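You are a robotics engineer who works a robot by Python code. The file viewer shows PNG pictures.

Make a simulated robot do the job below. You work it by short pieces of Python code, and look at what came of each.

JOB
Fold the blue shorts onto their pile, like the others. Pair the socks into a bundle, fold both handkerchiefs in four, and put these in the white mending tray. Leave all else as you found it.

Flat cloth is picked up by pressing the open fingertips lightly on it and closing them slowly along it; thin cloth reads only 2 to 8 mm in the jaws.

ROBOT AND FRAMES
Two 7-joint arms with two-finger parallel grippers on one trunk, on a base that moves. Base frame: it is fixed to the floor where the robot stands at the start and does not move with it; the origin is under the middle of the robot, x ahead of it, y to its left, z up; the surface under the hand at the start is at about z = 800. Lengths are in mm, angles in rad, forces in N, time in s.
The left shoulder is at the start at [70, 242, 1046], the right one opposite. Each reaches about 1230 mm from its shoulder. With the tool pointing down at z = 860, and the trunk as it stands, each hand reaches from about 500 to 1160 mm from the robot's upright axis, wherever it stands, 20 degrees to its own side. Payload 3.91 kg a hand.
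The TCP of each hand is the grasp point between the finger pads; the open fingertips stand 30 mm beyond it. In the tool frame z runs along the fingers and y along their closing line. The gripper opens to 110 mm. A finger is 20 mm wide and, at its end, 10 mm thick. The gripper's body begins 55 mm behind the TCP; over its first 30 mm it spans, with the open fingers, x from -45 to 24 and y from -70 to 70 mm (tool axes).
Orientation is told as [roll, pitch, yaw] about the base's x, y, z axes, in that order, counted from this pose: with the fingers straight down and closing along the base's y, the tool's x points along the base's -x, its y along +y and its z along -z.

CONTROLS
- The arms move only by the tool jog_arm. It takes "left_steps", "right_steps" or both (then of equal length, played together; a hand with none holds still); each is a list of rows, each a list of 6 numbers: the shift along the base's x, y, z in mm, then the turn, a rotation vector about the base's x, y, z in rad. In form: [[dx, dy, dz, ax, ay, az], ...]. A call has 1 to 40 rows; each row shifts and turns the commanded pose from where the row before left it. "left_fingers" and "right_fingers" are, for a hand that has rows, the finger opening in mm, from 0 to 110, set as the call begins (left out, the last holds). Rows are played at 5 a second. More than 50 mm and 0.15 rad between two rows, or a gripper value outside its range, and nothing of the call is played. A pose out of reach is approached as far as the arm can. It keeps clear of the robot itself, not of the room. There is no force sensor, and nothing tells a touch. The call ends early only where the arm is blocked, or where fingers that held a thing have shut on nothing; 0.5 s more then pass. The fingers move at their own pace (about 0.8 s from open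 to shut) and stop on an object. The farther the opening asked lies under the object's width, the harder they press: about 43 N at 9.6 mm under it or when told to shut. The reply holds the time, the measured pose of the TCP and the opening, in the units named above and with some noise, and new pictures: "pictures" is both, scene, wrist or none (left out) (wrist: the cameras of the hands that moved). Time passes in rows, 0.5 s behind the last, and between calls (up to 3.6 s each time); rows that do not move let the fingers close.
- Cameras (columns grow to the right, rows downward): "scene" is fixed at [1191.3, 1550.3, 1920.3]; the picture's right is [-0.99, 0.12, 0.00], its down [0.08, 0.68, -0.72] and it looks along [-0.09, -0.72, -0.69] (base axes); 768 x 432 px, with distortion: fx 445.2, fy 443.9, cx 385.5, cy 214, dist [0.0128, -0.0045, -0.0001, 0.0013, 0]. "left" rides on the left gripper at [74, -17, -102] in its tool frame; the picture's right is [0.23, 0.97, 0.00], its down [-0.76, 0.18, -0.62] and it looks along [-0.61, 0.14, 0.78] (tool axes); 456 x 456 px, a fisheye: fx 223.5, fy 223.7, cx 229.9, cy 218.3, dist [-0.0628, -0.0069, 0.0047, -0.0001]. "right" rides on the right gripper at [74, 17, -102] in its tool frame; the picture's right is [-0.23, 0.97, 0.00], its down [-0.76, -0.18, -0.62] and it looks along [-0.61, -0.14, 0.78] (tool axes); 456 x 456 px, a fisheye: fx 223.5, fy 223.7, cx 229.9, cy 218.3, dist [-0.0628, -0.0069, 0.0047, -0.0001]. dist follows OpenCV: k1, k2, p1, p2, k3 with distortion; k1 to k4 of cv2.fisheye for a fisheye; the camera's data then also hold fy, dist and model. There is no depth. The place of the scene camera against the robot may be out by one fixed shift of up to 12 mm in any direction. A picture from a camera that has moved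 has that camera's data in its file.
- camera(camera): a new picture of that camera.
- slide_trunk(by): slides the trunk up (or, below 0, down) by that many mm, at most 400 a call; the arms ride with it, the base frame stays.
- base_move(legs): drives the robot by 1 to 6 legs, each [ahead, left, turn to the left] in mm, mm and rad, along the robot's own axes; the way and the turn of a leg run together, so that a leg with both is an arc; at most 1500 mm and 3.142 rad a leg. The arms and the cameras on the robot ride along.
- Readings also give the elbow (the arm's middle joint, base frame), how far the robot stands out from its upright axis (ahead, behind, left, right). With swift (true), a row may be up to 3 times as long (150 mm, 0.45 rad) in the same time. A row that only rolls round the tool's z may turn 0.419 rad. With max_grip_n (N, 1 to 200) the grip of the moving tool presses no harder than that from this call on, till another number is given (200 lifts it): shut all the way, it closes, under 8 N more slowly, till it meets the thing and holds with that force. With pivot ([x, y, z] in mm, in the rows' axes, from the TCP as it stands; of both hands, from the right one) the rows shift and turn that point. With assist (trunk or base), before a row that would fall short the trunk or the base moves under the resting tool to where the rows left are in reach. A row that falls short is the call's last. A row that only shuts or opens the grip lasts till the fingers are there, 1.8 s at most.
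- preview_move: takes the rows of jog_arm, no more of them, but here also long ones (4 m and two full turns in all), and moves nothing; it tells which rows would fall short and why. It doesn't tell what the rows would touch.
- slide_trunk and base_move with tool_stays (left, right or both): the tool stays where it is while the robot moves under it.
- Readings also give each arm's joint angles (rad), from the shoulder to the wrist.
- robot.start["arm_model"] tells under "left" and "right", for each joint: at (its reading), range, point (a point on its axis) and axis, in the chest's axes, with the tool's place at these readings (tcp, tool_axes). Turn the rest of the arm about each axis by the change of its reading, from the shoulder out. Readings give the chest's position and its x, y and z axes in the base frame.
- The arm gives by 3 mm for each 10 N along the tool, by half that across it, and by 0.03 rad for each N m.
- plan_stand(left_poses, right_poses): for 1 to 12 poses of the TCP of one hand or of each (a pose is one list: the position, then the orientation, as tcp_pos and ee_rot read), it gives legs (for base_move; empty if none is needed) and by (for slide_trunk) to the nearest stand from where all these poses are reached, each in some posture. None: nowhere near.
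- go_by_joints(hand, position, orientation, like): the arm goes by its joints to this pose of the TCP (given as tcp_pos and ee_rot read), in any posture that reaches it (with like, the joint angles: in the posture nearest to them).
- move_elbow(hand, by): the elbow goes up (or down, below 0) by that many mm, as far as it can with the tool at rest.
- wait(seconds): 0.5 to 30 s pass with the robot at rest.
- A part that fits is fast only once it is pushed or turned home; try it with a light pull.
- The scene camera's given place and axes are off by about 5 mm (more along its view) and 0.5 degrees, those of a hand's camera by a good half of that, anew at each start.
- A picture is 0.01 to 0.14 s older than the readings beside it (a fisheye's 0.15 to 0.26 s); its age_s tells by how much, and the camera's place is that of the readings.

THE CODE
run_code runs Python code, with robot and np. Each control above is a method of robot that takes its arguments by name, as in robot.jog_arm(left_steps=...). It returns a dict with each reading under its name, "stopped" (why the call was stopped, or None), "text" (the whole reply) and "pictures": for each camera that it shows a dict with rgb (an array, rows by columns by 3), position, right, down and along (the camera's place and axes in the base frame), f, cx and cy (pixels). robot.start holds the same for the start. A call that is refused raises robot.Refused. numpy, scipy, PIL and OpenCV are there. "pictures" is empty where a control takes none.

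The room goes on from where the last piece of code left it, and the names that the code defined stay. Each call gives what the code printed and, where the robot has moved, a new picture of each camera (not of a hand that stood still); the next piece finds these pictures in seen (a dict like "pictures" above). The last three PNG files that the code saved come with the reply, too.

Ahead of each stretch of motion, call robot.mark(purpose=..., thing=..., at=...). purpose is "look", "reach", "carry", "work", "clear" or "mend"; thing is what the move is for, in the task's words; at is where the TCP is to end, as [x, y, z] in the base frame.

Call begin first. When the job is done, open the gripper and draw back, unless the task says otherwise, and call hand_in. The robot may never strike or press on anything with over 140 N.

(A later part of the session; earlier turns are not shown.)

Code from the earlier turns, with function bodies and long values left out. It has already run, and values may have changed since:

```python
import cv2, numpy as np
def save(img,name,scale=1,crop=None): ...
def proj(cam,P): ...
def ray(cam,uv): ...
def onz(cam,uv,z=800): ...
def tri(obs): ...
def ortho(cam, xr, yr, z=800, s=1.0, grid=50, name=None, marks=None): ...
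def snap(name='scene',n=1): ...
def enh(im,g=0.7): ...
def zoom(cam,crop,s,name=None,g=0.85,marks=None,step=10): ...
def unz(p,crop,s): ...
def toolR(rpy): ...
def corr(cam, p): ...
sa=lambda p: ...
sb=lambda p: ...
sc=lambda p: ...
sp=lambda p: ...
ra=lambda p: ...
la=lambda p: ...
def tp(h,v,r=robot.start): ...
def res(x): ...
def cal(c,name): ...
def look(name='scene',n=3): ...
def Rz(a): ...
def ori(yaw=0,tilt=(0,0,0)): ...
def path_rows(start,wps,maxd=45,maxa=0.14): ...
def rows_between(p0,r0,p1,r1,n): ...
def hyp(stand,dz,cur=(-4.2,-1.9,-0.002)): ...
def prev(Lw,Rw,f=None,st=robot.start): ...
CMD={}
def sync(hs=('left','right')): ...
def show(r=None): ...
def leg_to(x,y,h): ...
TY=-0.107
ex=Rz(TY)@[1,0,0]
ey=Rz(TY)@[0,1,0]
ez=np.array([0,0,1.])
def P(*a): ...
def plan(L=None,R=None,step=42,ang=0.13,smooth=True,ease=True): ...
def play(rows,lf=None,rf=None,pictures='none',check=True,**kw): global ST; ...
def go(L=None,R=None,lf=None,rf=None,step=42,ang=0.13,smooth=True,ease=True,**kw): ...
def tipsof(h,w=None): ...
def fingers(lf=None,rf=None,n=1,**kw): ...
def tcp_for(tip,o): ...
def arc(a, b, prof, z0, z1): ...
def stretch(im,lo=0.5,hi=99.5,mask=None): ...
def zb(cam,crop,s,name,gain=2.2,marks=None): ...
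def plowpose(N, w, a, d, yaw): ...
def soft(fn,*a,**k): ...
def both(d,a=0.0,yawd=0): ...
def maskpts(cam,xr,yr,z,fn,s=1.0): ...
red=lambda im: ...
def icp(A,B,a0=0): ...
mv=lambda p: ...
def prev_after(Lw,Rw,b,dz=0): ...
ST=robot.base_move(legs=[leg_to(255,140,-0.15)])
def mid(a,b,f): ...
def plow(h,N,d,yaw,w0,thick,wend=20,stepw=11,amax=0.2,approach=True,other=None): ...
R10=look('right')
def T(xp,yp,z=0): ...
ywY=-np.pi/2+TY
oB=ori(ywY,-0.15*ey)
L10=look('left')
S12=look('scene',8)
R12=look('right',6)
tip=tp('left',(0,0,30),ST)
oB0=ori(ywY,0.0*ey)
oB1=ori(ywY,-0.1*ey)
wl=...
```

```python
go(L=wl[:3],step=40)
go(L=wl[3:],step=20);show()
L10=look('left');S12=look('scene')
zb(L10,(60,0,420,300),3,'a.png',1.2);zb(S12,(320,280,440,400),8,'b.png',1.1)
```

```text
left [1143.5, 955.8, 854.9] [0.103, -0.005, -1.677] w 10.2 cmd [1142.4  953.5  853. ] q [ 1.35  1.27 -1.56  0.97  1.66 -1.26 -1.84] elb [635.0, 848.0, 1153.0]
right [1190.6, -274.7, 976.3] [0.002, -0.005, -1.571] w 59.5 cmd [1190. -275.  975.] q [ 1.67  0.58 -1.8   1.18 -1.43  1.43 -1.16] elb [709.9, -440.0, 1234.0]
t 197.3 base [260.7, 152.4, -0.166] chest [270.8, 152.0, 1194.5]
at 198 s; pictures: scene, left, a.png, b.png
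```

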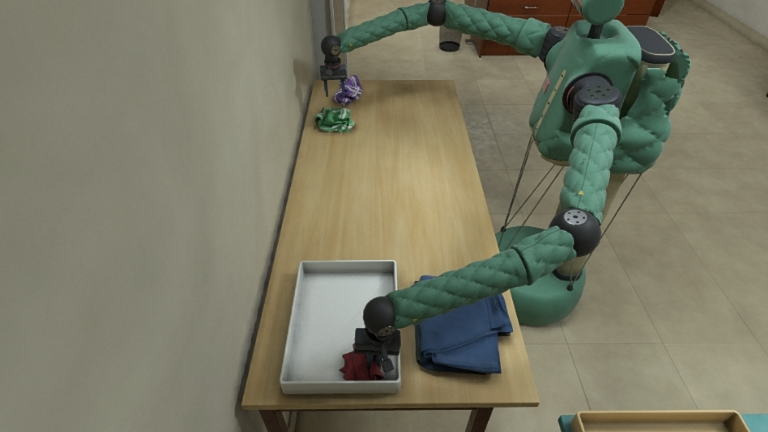

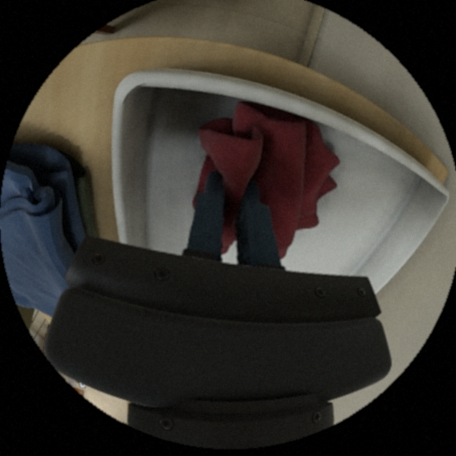

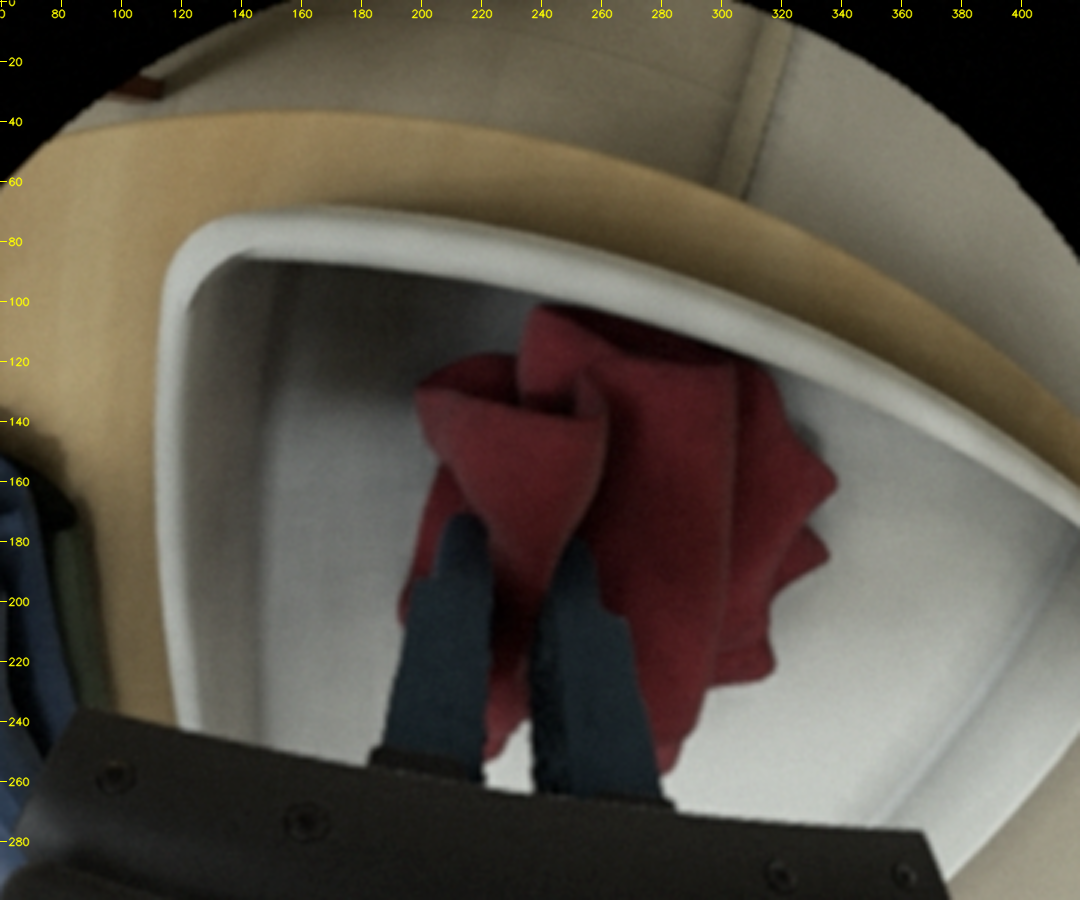

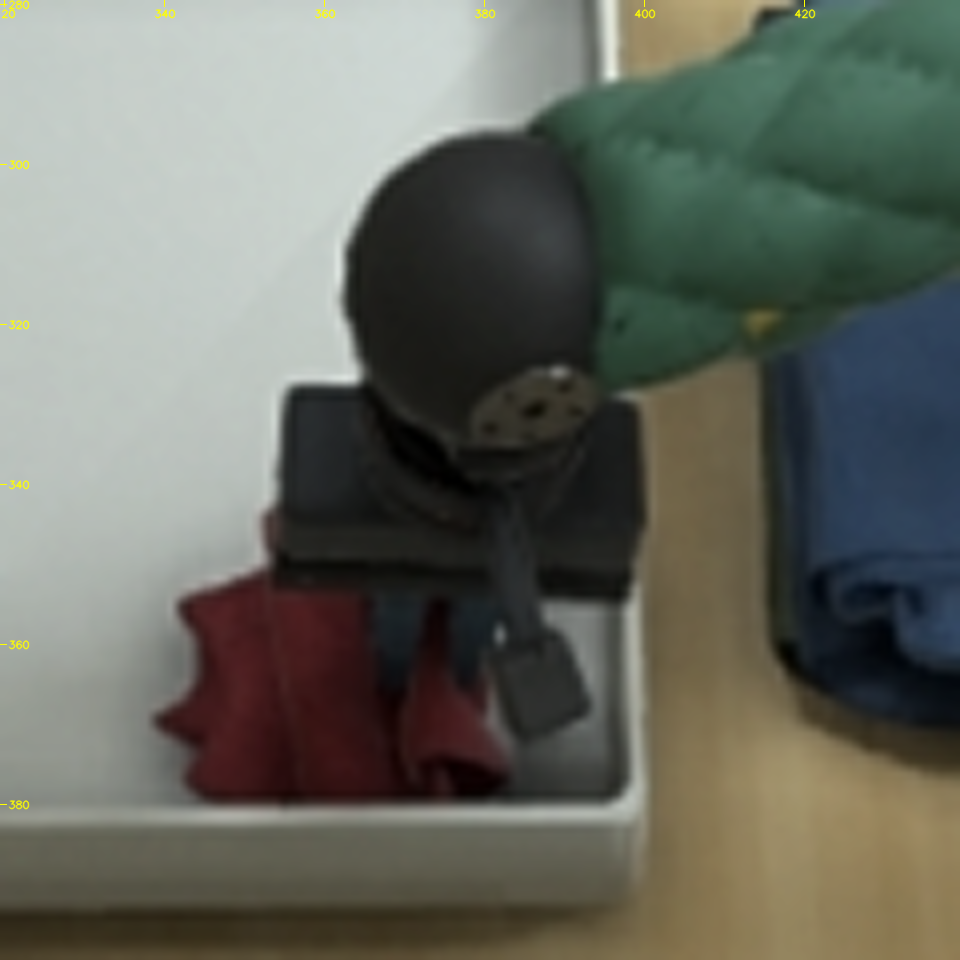

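```python
robot.mark(purpose='clear',thing='socks',at=T(1036,1060,950).tolist())
soft(go,L=[(CMD['left'][0]+[0,0,4],oB1)],lf=24,step=2,ease=False)
soft(fingers,38,None)
go(L=[(T(1036,1070,900),oB1),(T(1036,1050,955),oB0)],step=22);show()
L10=look('left')
zb(L10,(60,0,420,300),3,'a.png',1.2);ortho(L10,(1040,1320),(820,1080),820,3,grid=20,name='b.png')
S12=look('scene');zb(S12,(320,300,440,400),8,'c.png',1.1)
```

```text
left [1143.5, 934.8, 955.5] [-0.002, 0.002, -1.676] w 38.4 cmd [1142.2  933.4  955. ] q [ 1.48  1.27 -1.53  1.02  1.57 -1.51 -1.77] elb [639.0, 847.0, 1182.0]
right [1190.8, -273.8, 976.4] [0.002, -0.005, -1.571] w 59.5 cmd [1190. -275.  975.] q [ 1.67  0.58 -1.8   1.18 -1.44  1.43 -1.16] elb [710.0, -440.0, 1236.0]
t 201.7 base [260.7, 152.4, -0.164] chest [271.6, 152.5, 1197.2]
at 202 s; pictures: scene, left, a.png, b.png, c.png
```

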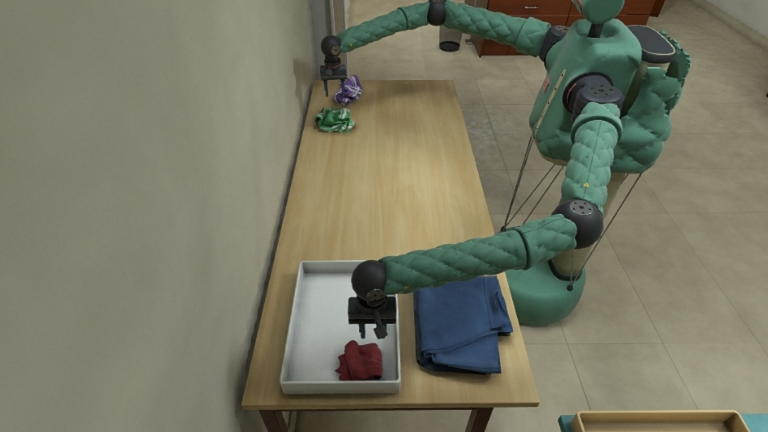

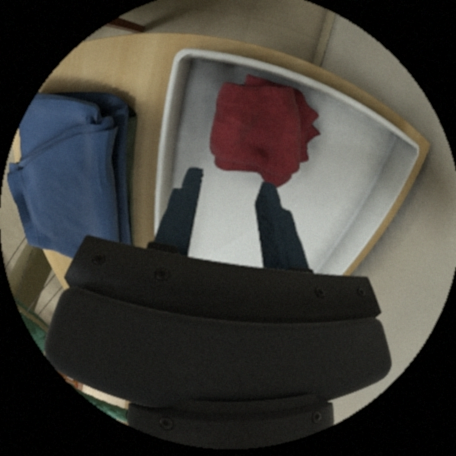

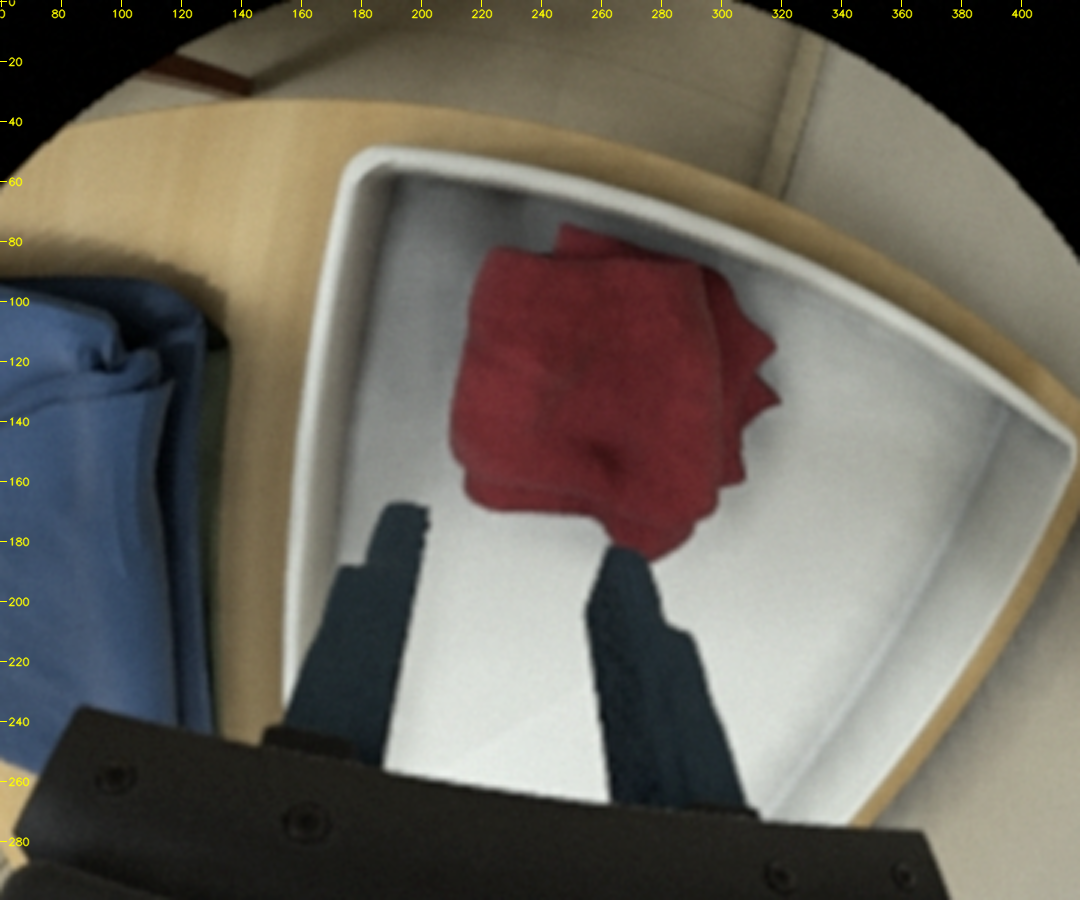

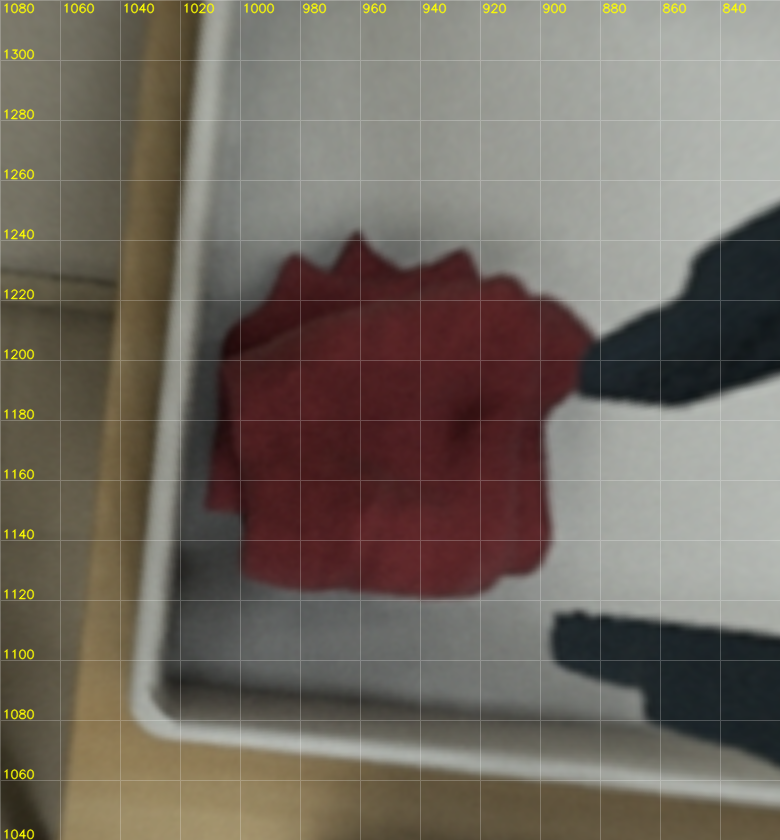

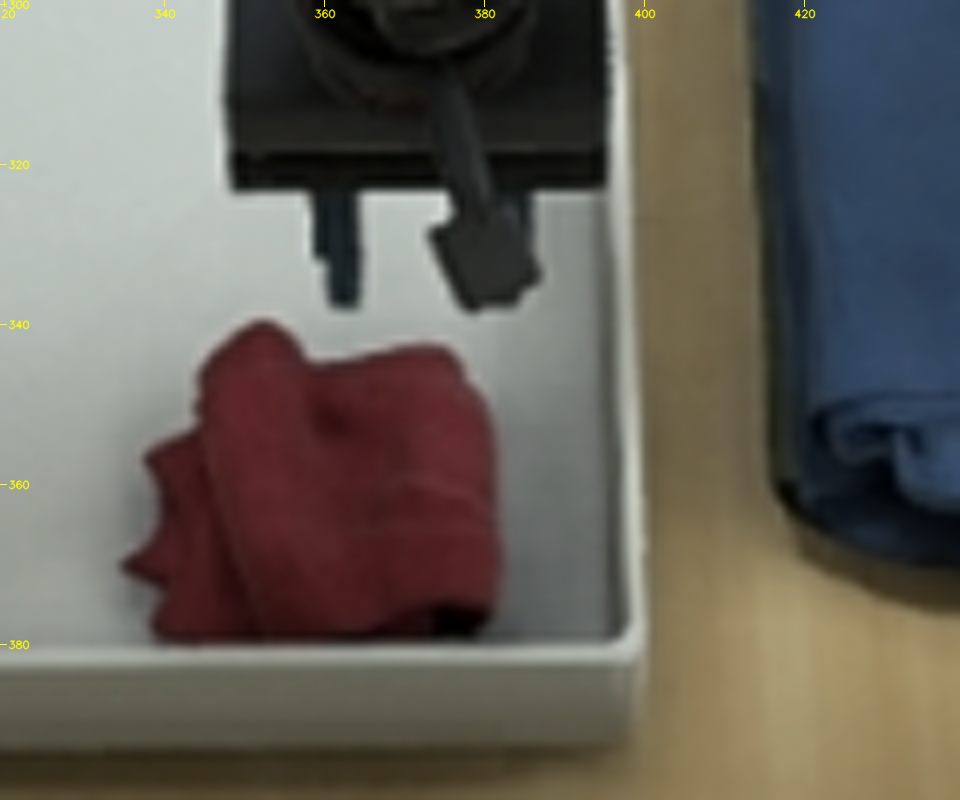

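```python
R12=look('right',6)
zoom(R10,(300,0,456,175),6,'a.png',g=1,step=10);zoom(R12,(150,55,325,220),6,'b.png',g=1,step=10)
p,e=tri([(R10,(371,150)),(R12,(213,202))]);print(p,e)
p,e=tri([(R10,(353,146)),(R12,(198,201))]);print(p,e)
p,e=tri([(R10,(384,137)),(R12,(226,197))]);print(p,e)
ortho(R12,(1080,1340),(-430,-150),820,3.5,grid=20,name='c.png')
```

```text
[1145.959 -374.347  818.017] [array([-1.6, -3.8]), array([1.2, 3.2])]
[1123.842 -370.145  811.471] [array([-1.2, -2.7]), array([0.9, 2.2])]
[1166.231 -362.081  823.144] [array([-0.2, -0.4]), array([0.2, 0.4])]
at 202 s; pictures: a.png, b.png, c.png
```

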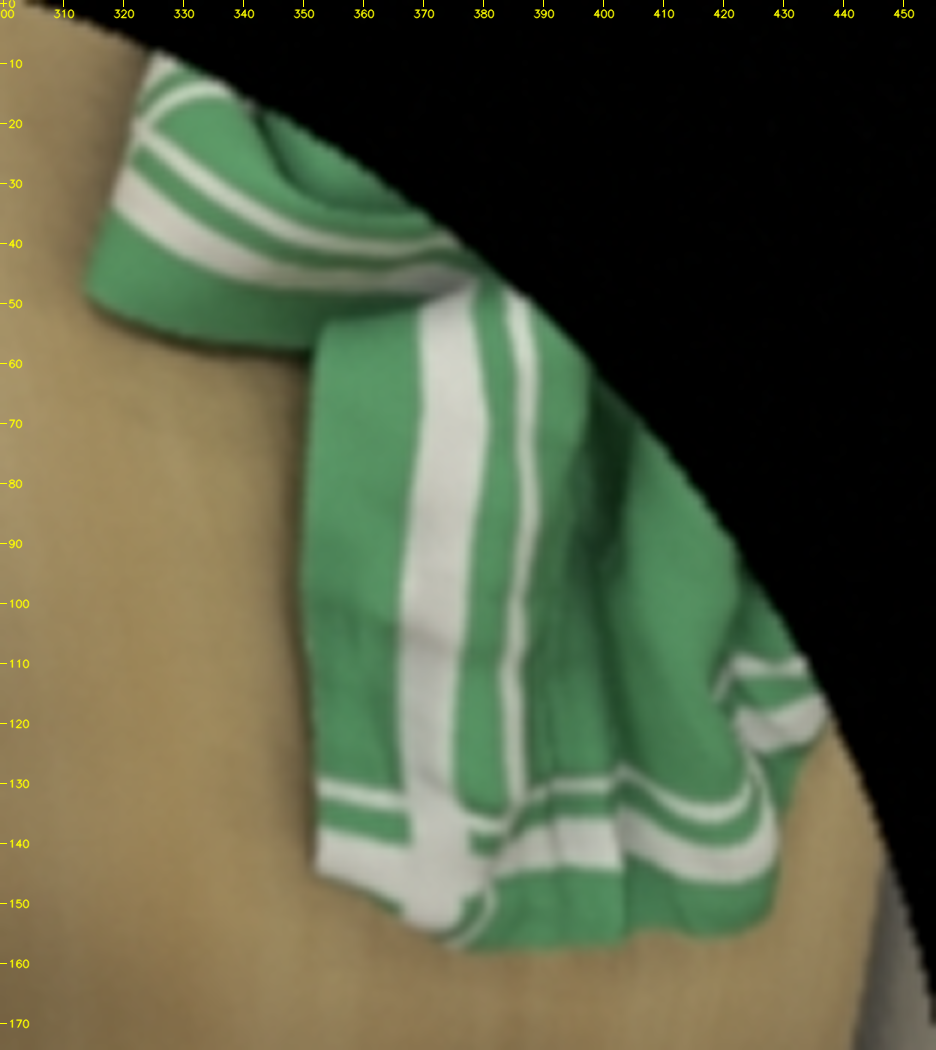

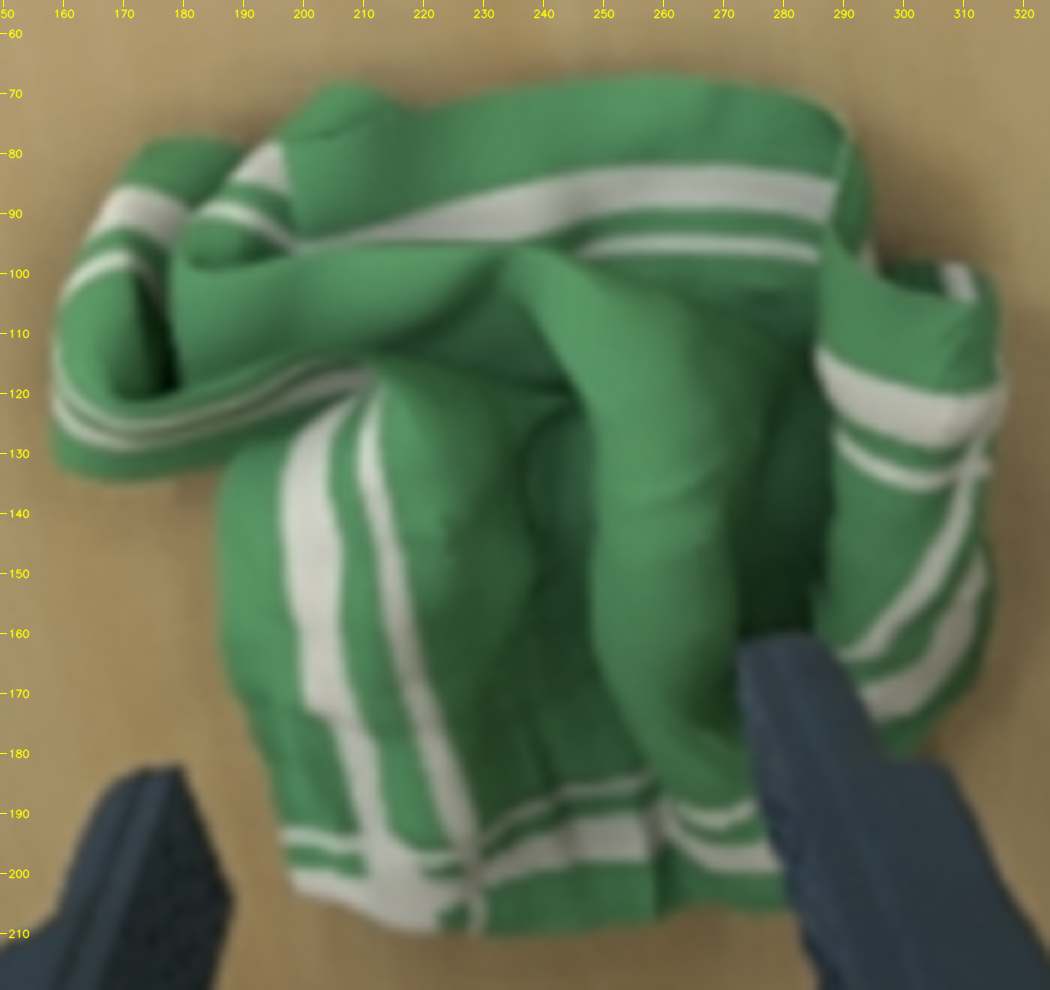

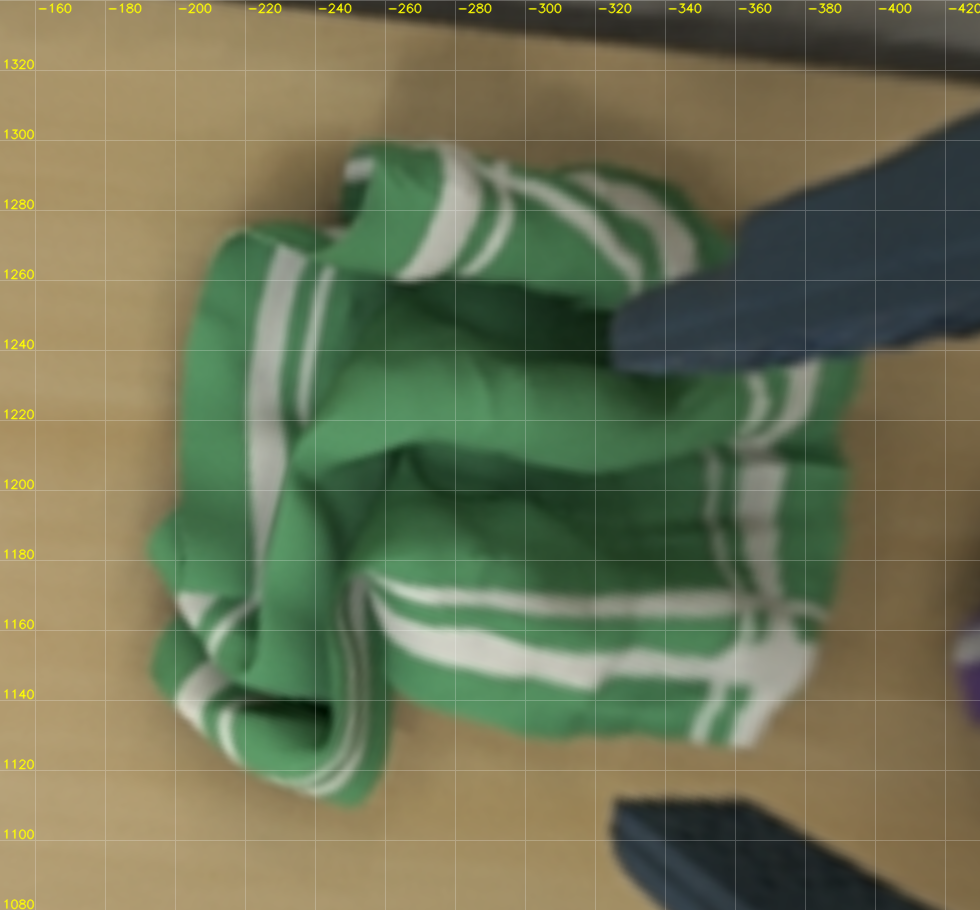

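```python
o9=ori(-np.pi/2)
g1=P(1141,-361,829.3)
robot.mark(purpose='reach',thing='green handkerchief',at=g1.tolist())
go(L=[(P(1080,750,1000),ori(-np.pi/2)),(P(960,480,1020),o9)],R=[(P(1155,-340,920),o9),(g1+[0,0,50],o9)],lf=60,rf=44)
show()
R13=look('right');ortho(R13,(1080,1240),(-440,-260),818,4.5,grid=20,name='a.png',marks=tipsof('right'));zoom(R13,(130,60,330,260),5,'b.png',g=1)
```

```text
left [961.2, 481.0, 1021.2] [-0.004, -0.003, -1.571] w 60.5 cmd [ 960.  480. 1020.] q [ 1.58  1.31 -1.54  2.08  1.59 -1.6  -0.65] elb [620.0, 858.1, 1198.9]
right [1141.3, -362.0, 880.1] [0.002, 0.002, -1.571] w 43.5 cmd [1141.  -361.   879.3] q [ 1.58  0.72 -1.83  1.24 -1.48  1.33 -1.22] elb [661.0, -494.0, 1191.0]
t 205.4 base [260.7, 152.4, -0.164] chest [270.2, 150.1, 1194.9]
at 205 s; pictures: scene, right, left, a.png, b.png
```

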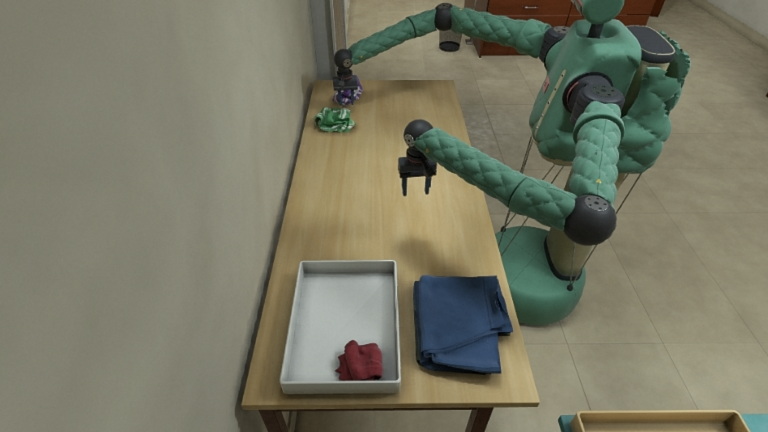

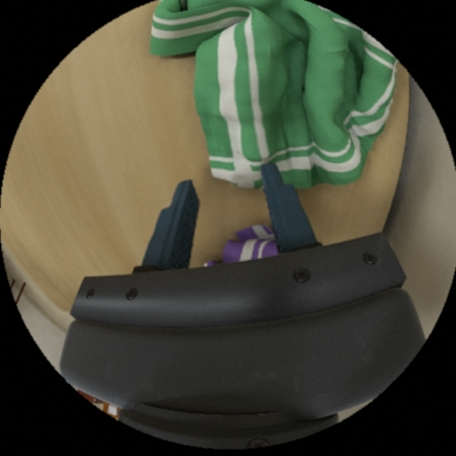

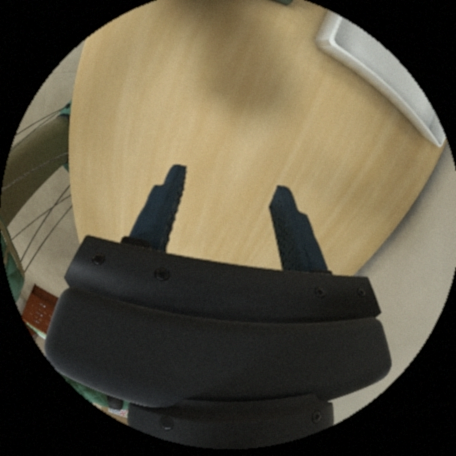

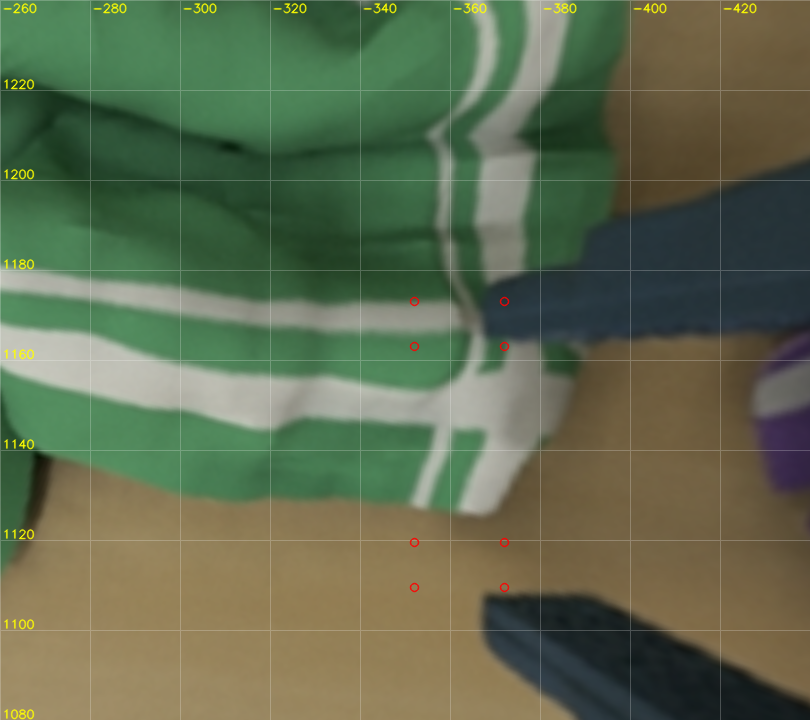

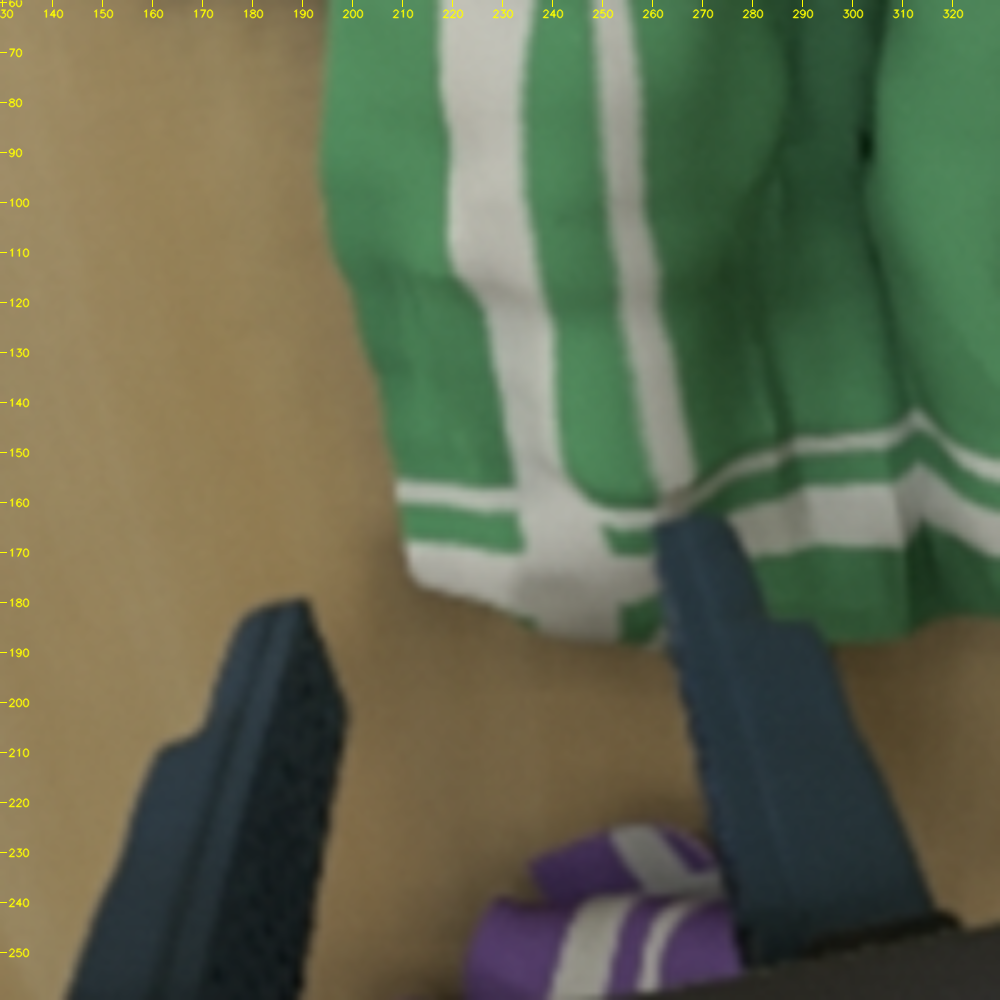

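```python
g1=P(1144,-366,828.6)
go(R=[(g1+[0,0,14],o9),(g1,o9)],step=14);print(ST['right_tcp_pos'])
for w in (33,22,12,0): soft(fingers,None,w)
show()
R13=look('right');zoom(R13,(130,60,330,260),5,'b.png',g=1)
```

```text
[1144.4, -367.0, 830.9]
left [961.1, 481.1, 1021.2] [-0.004, -0.003, -1.571] w 60.5 cmd [ 960.  480. 1020.] q [ 1.58  1.31 -1.54  2.08  1.59 -1.6  -0.65] elb [621.0, 858.0, 1199.0]
right [1144.6, -366.9, 831.0] [0.003, -0.004, -1.569] w 2.0 cmd [1144.  -366.   828.6] q [ 1.52  0.7  -1.83  1.2  -1.5   1.28 -1.24] elb [668.0, -486.0, 1166.0]
t 210.2 base [260.7, 152.4, -0.164] chest [269.9, 150.6, 1194.9]
at 210 s; pictures: scene, right, b.png
```

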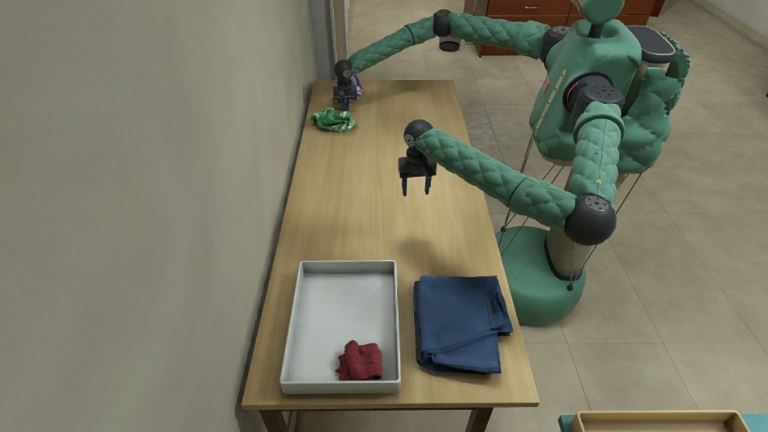

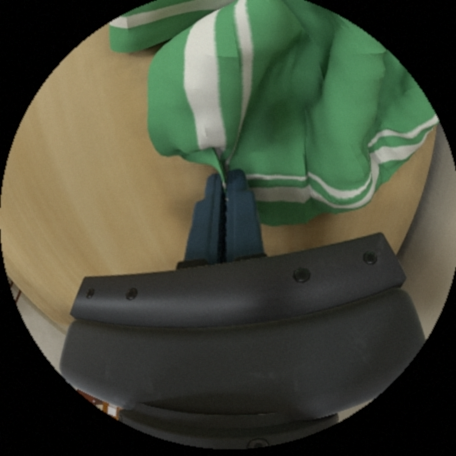

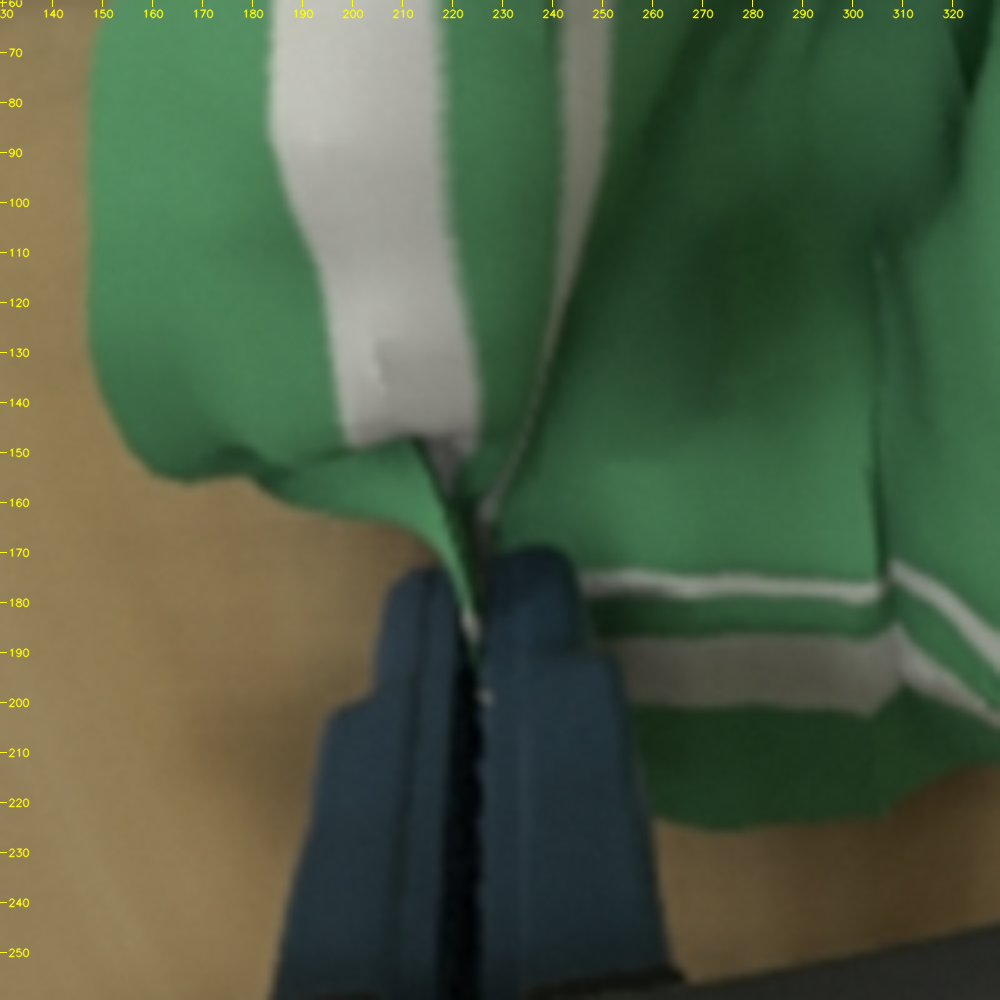

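```python
oLv=ori(-np.pi/2,P(-0.9,0,0))
wr=[(g1+[-10,15,130],o9),(P(1070,-230,1170),o9),(P(970,20,1275),o9)]
wl=[(P(960,460,1020),ori(-np.pi/2,P(-0.2,0,0))),(P(965,400,1010),ori(-np.pi/2,P(-0.6,0,0))),(P(970,300,1000),oLv)]
print(prev(wl,wr,st=ST))
robot.mark(purpose='carry',thing='green handkerchief',at=[970,20,1275])
go(L=wl,R=wr,step=36);show()
S13=look('scene',5);L13=look('left',5);R13=look('right')
zoom(S13,(330,10,460,180),6,'a.png',g=0.8);zoom(L13,(60,0,400,300),3,'b.png',g=0.8,step=20)
```

```text
every row is in reach
left [970.8, 301.3, 1001.0] [-0.009, -0.901, -1.566] w 60.5 cmd [ 970.  300. 1000.] q [ 1.36  1.24 -1.46  2.06  2.11 -0.83 -0.87] elb [649.0, 840.0, 1154.0]
right [970.4, 20.0, 1275.7] [0.003, -0.004, -1.569] w 2.0 cmd [ 970.   20. 1275.] q [ 2.04  0.51 -1.64  1.73 -1.16  1.66 -0.51] elb [686.0, -398.0, 1412.0]
t 215.3 base [260.7, 152.4, -0.164] chest [270.2, 152.0, 1193.7]
at 216 s; pictures: scene, right, left, a.png, b.png
```

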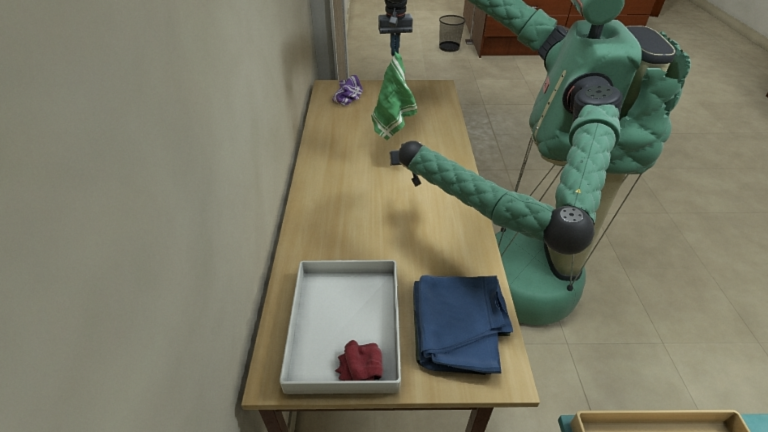

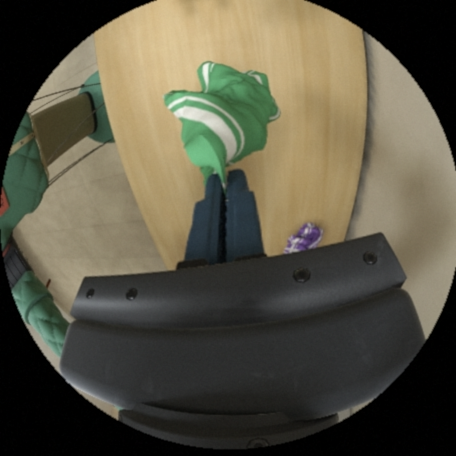

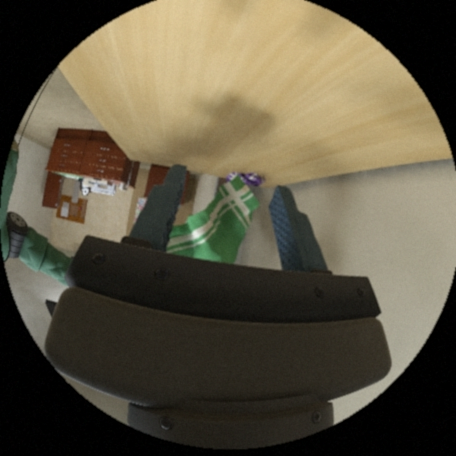

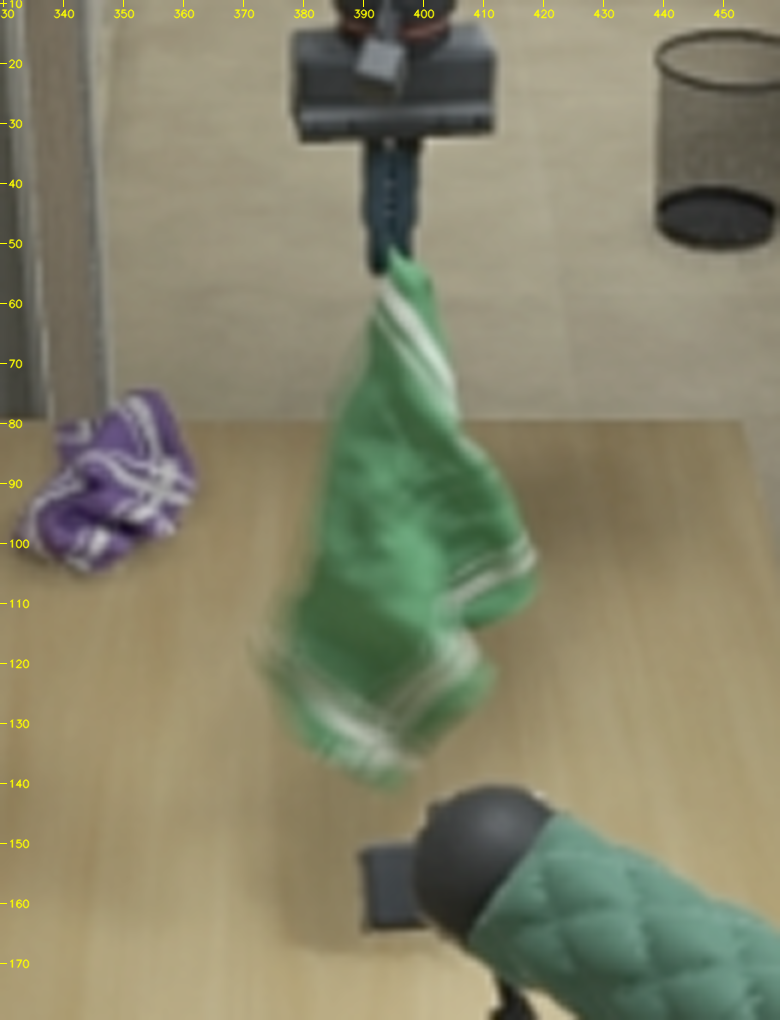

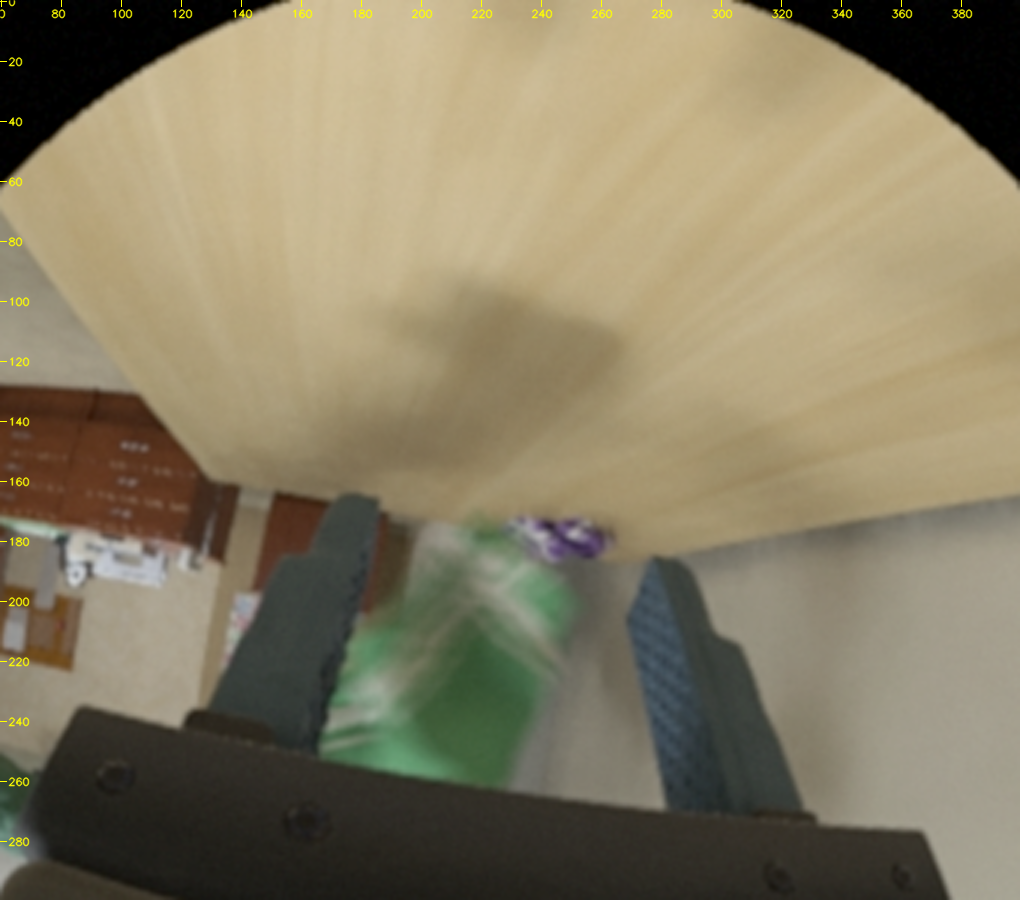

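```python
ST=robot.wait(seconds=2)
S13=look('scene',3);L13=look('left',2);R13=look('right',2)
zoom(S13,(355,40,435,150),9,'a.png',g=0.8);zoom(L13,(140,140,320,280),5,'b.png',g=0.8,step=20);zoom(R13,(140,40,320,210),5,'c.png',g=0.8,step=20)
```

```text
at 222 s; pictures: scene, a.png, b.png, c.png
```

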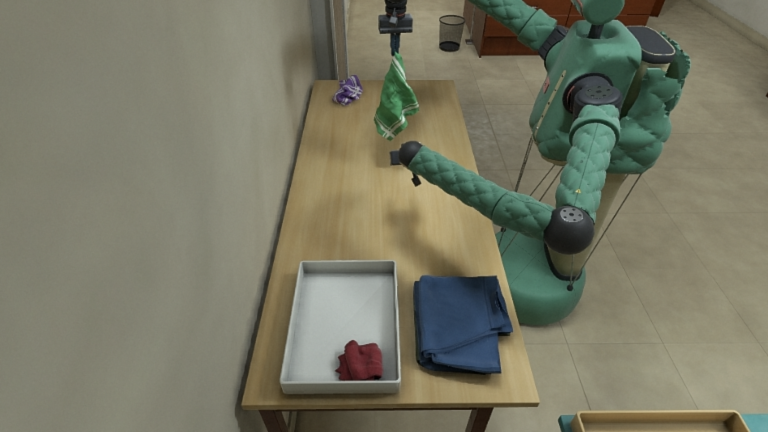

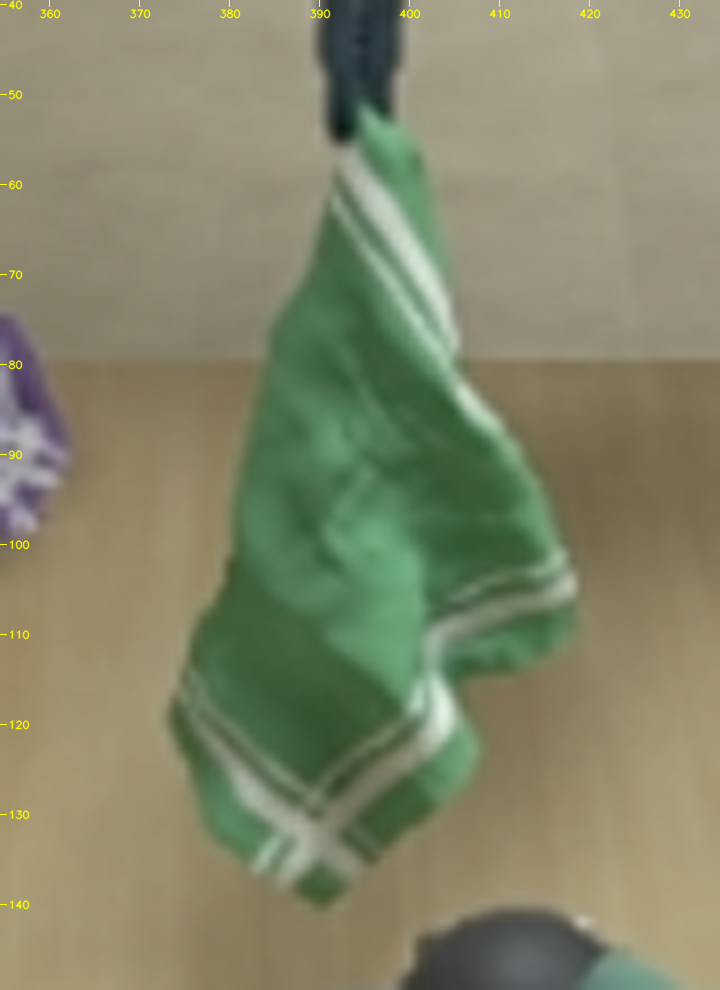

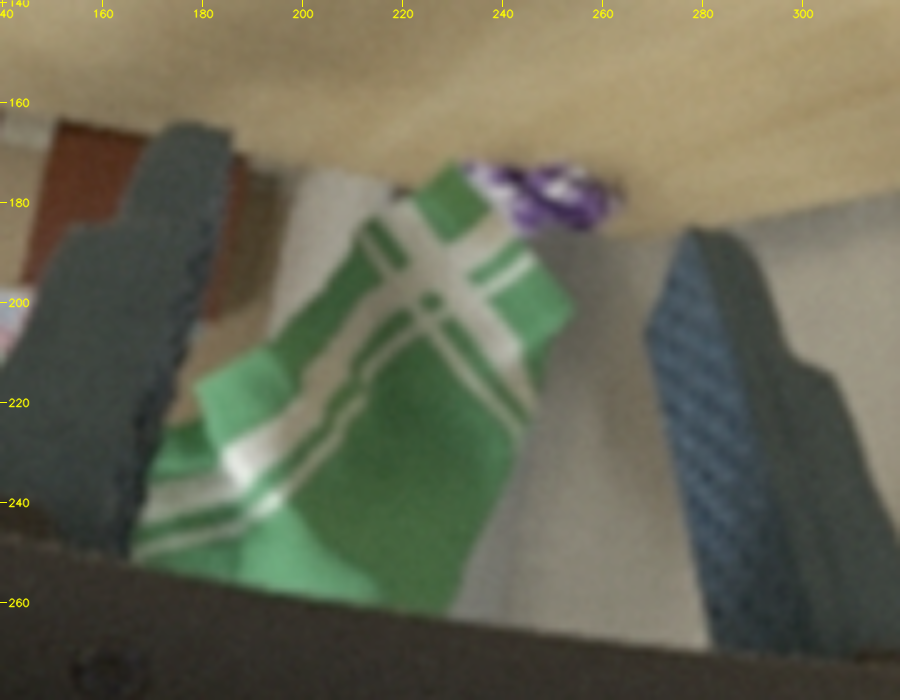

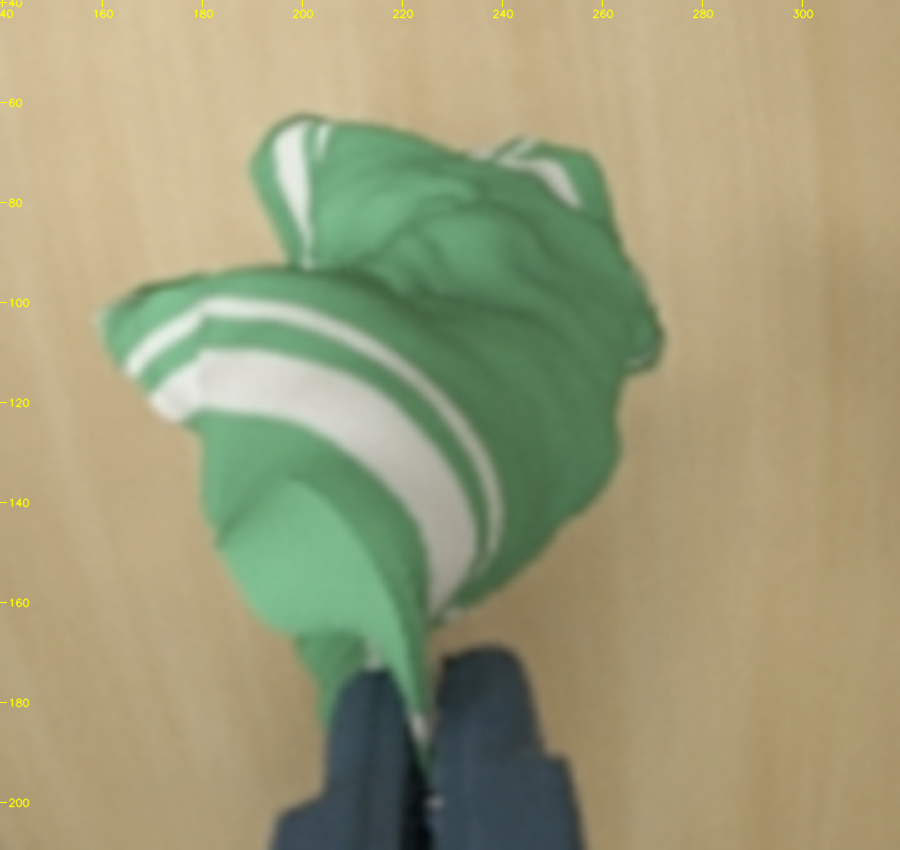

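```python
p,e=tri([(S13,(390.3,140.3)),(L13,(230,171.5))]);print(p,e, np.linalg.norm(p-tp('right',(0,0,30),ST)))
print(tri([(S13,(407.5,122.5)),(L13,(179,217)),(R13,(190,72))]))
print(tri([(S13,(418.5,104)),(R13,(159,103))]))
print(tri([(S13,(373,119)),(R13,(272,108))]))
```

```text
[989.118  80.716 927.924] [array([ 0.1, -0.1]), array([ 0.3, -0.1])] 324.2055477868521
(array([ 927.745,  105.816, 1015.435]), [array([0.1, 0.9]), array([0.8, 2.1]), array([-0.6,  1.2])])
(array([ 885.266,   75.504, 1076.908]), [array([-0.3,  0.1]), array([-0.9,  0.4])])
(array([1047.55 ,   10.318,  985.099]), [array([0.6, 0.1]), array([1.4, 0.1])])
at 222 s; pictures: none, as the robot has not moved
```

```python
oR1=ori(-np.pi/2-2.05);oLv=ori(-np.pi/2,P(-1.2,0,0))
wr=[(P(970,20,1275),oR1)];wl=[(P(975,270,1060),oLv)]
print(prev(wl,wr,st=ST))
robot.mark(purpose='reach',thing='green handkerchief',at=[975,120,1060])
go(L=wl,R=wr,ang=0.12);ST=robot.wait(seconds=2);show()
S13=look('scene',2);L13=look('left',2);R13=look('right',2)
zoom(S13,(355,40,435,150),9,'a.png',g=0.8);zoom(L13,(120,80,340,280),4.5,'b.png',g=0.8,step=20);zoom(R13,(140,40,320,210),5,'c.png',g=0.8,step=20)
```

```text
every row is in reach
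left [976.2, 270.1, 1060.7] [0.002, -1.197, -1.569] w 60.5 cmd [ 975.  270. 1060.] q [ 1.27  1.23 -1.34  2.05  2.42 -0.69 -1.08] elb [652.0, 836.0, 1140.0]
right [969.7, 20.2, 1276.3] [0.007, -0.002, 2.662] w 2.0 cmd [ 970.   20. 1275.] q [ 2.25  0.46 -1.92  1.73 -0.99  1.48  1.44] elb [646.0, -372.0, 1498.0]
t 229.1 base [260.7, 152.4, -0.164] chest [269.9, 152.0, 1193.8]
at 229 s; pictures: scene, right, left, a.png, b.png, c.png
```

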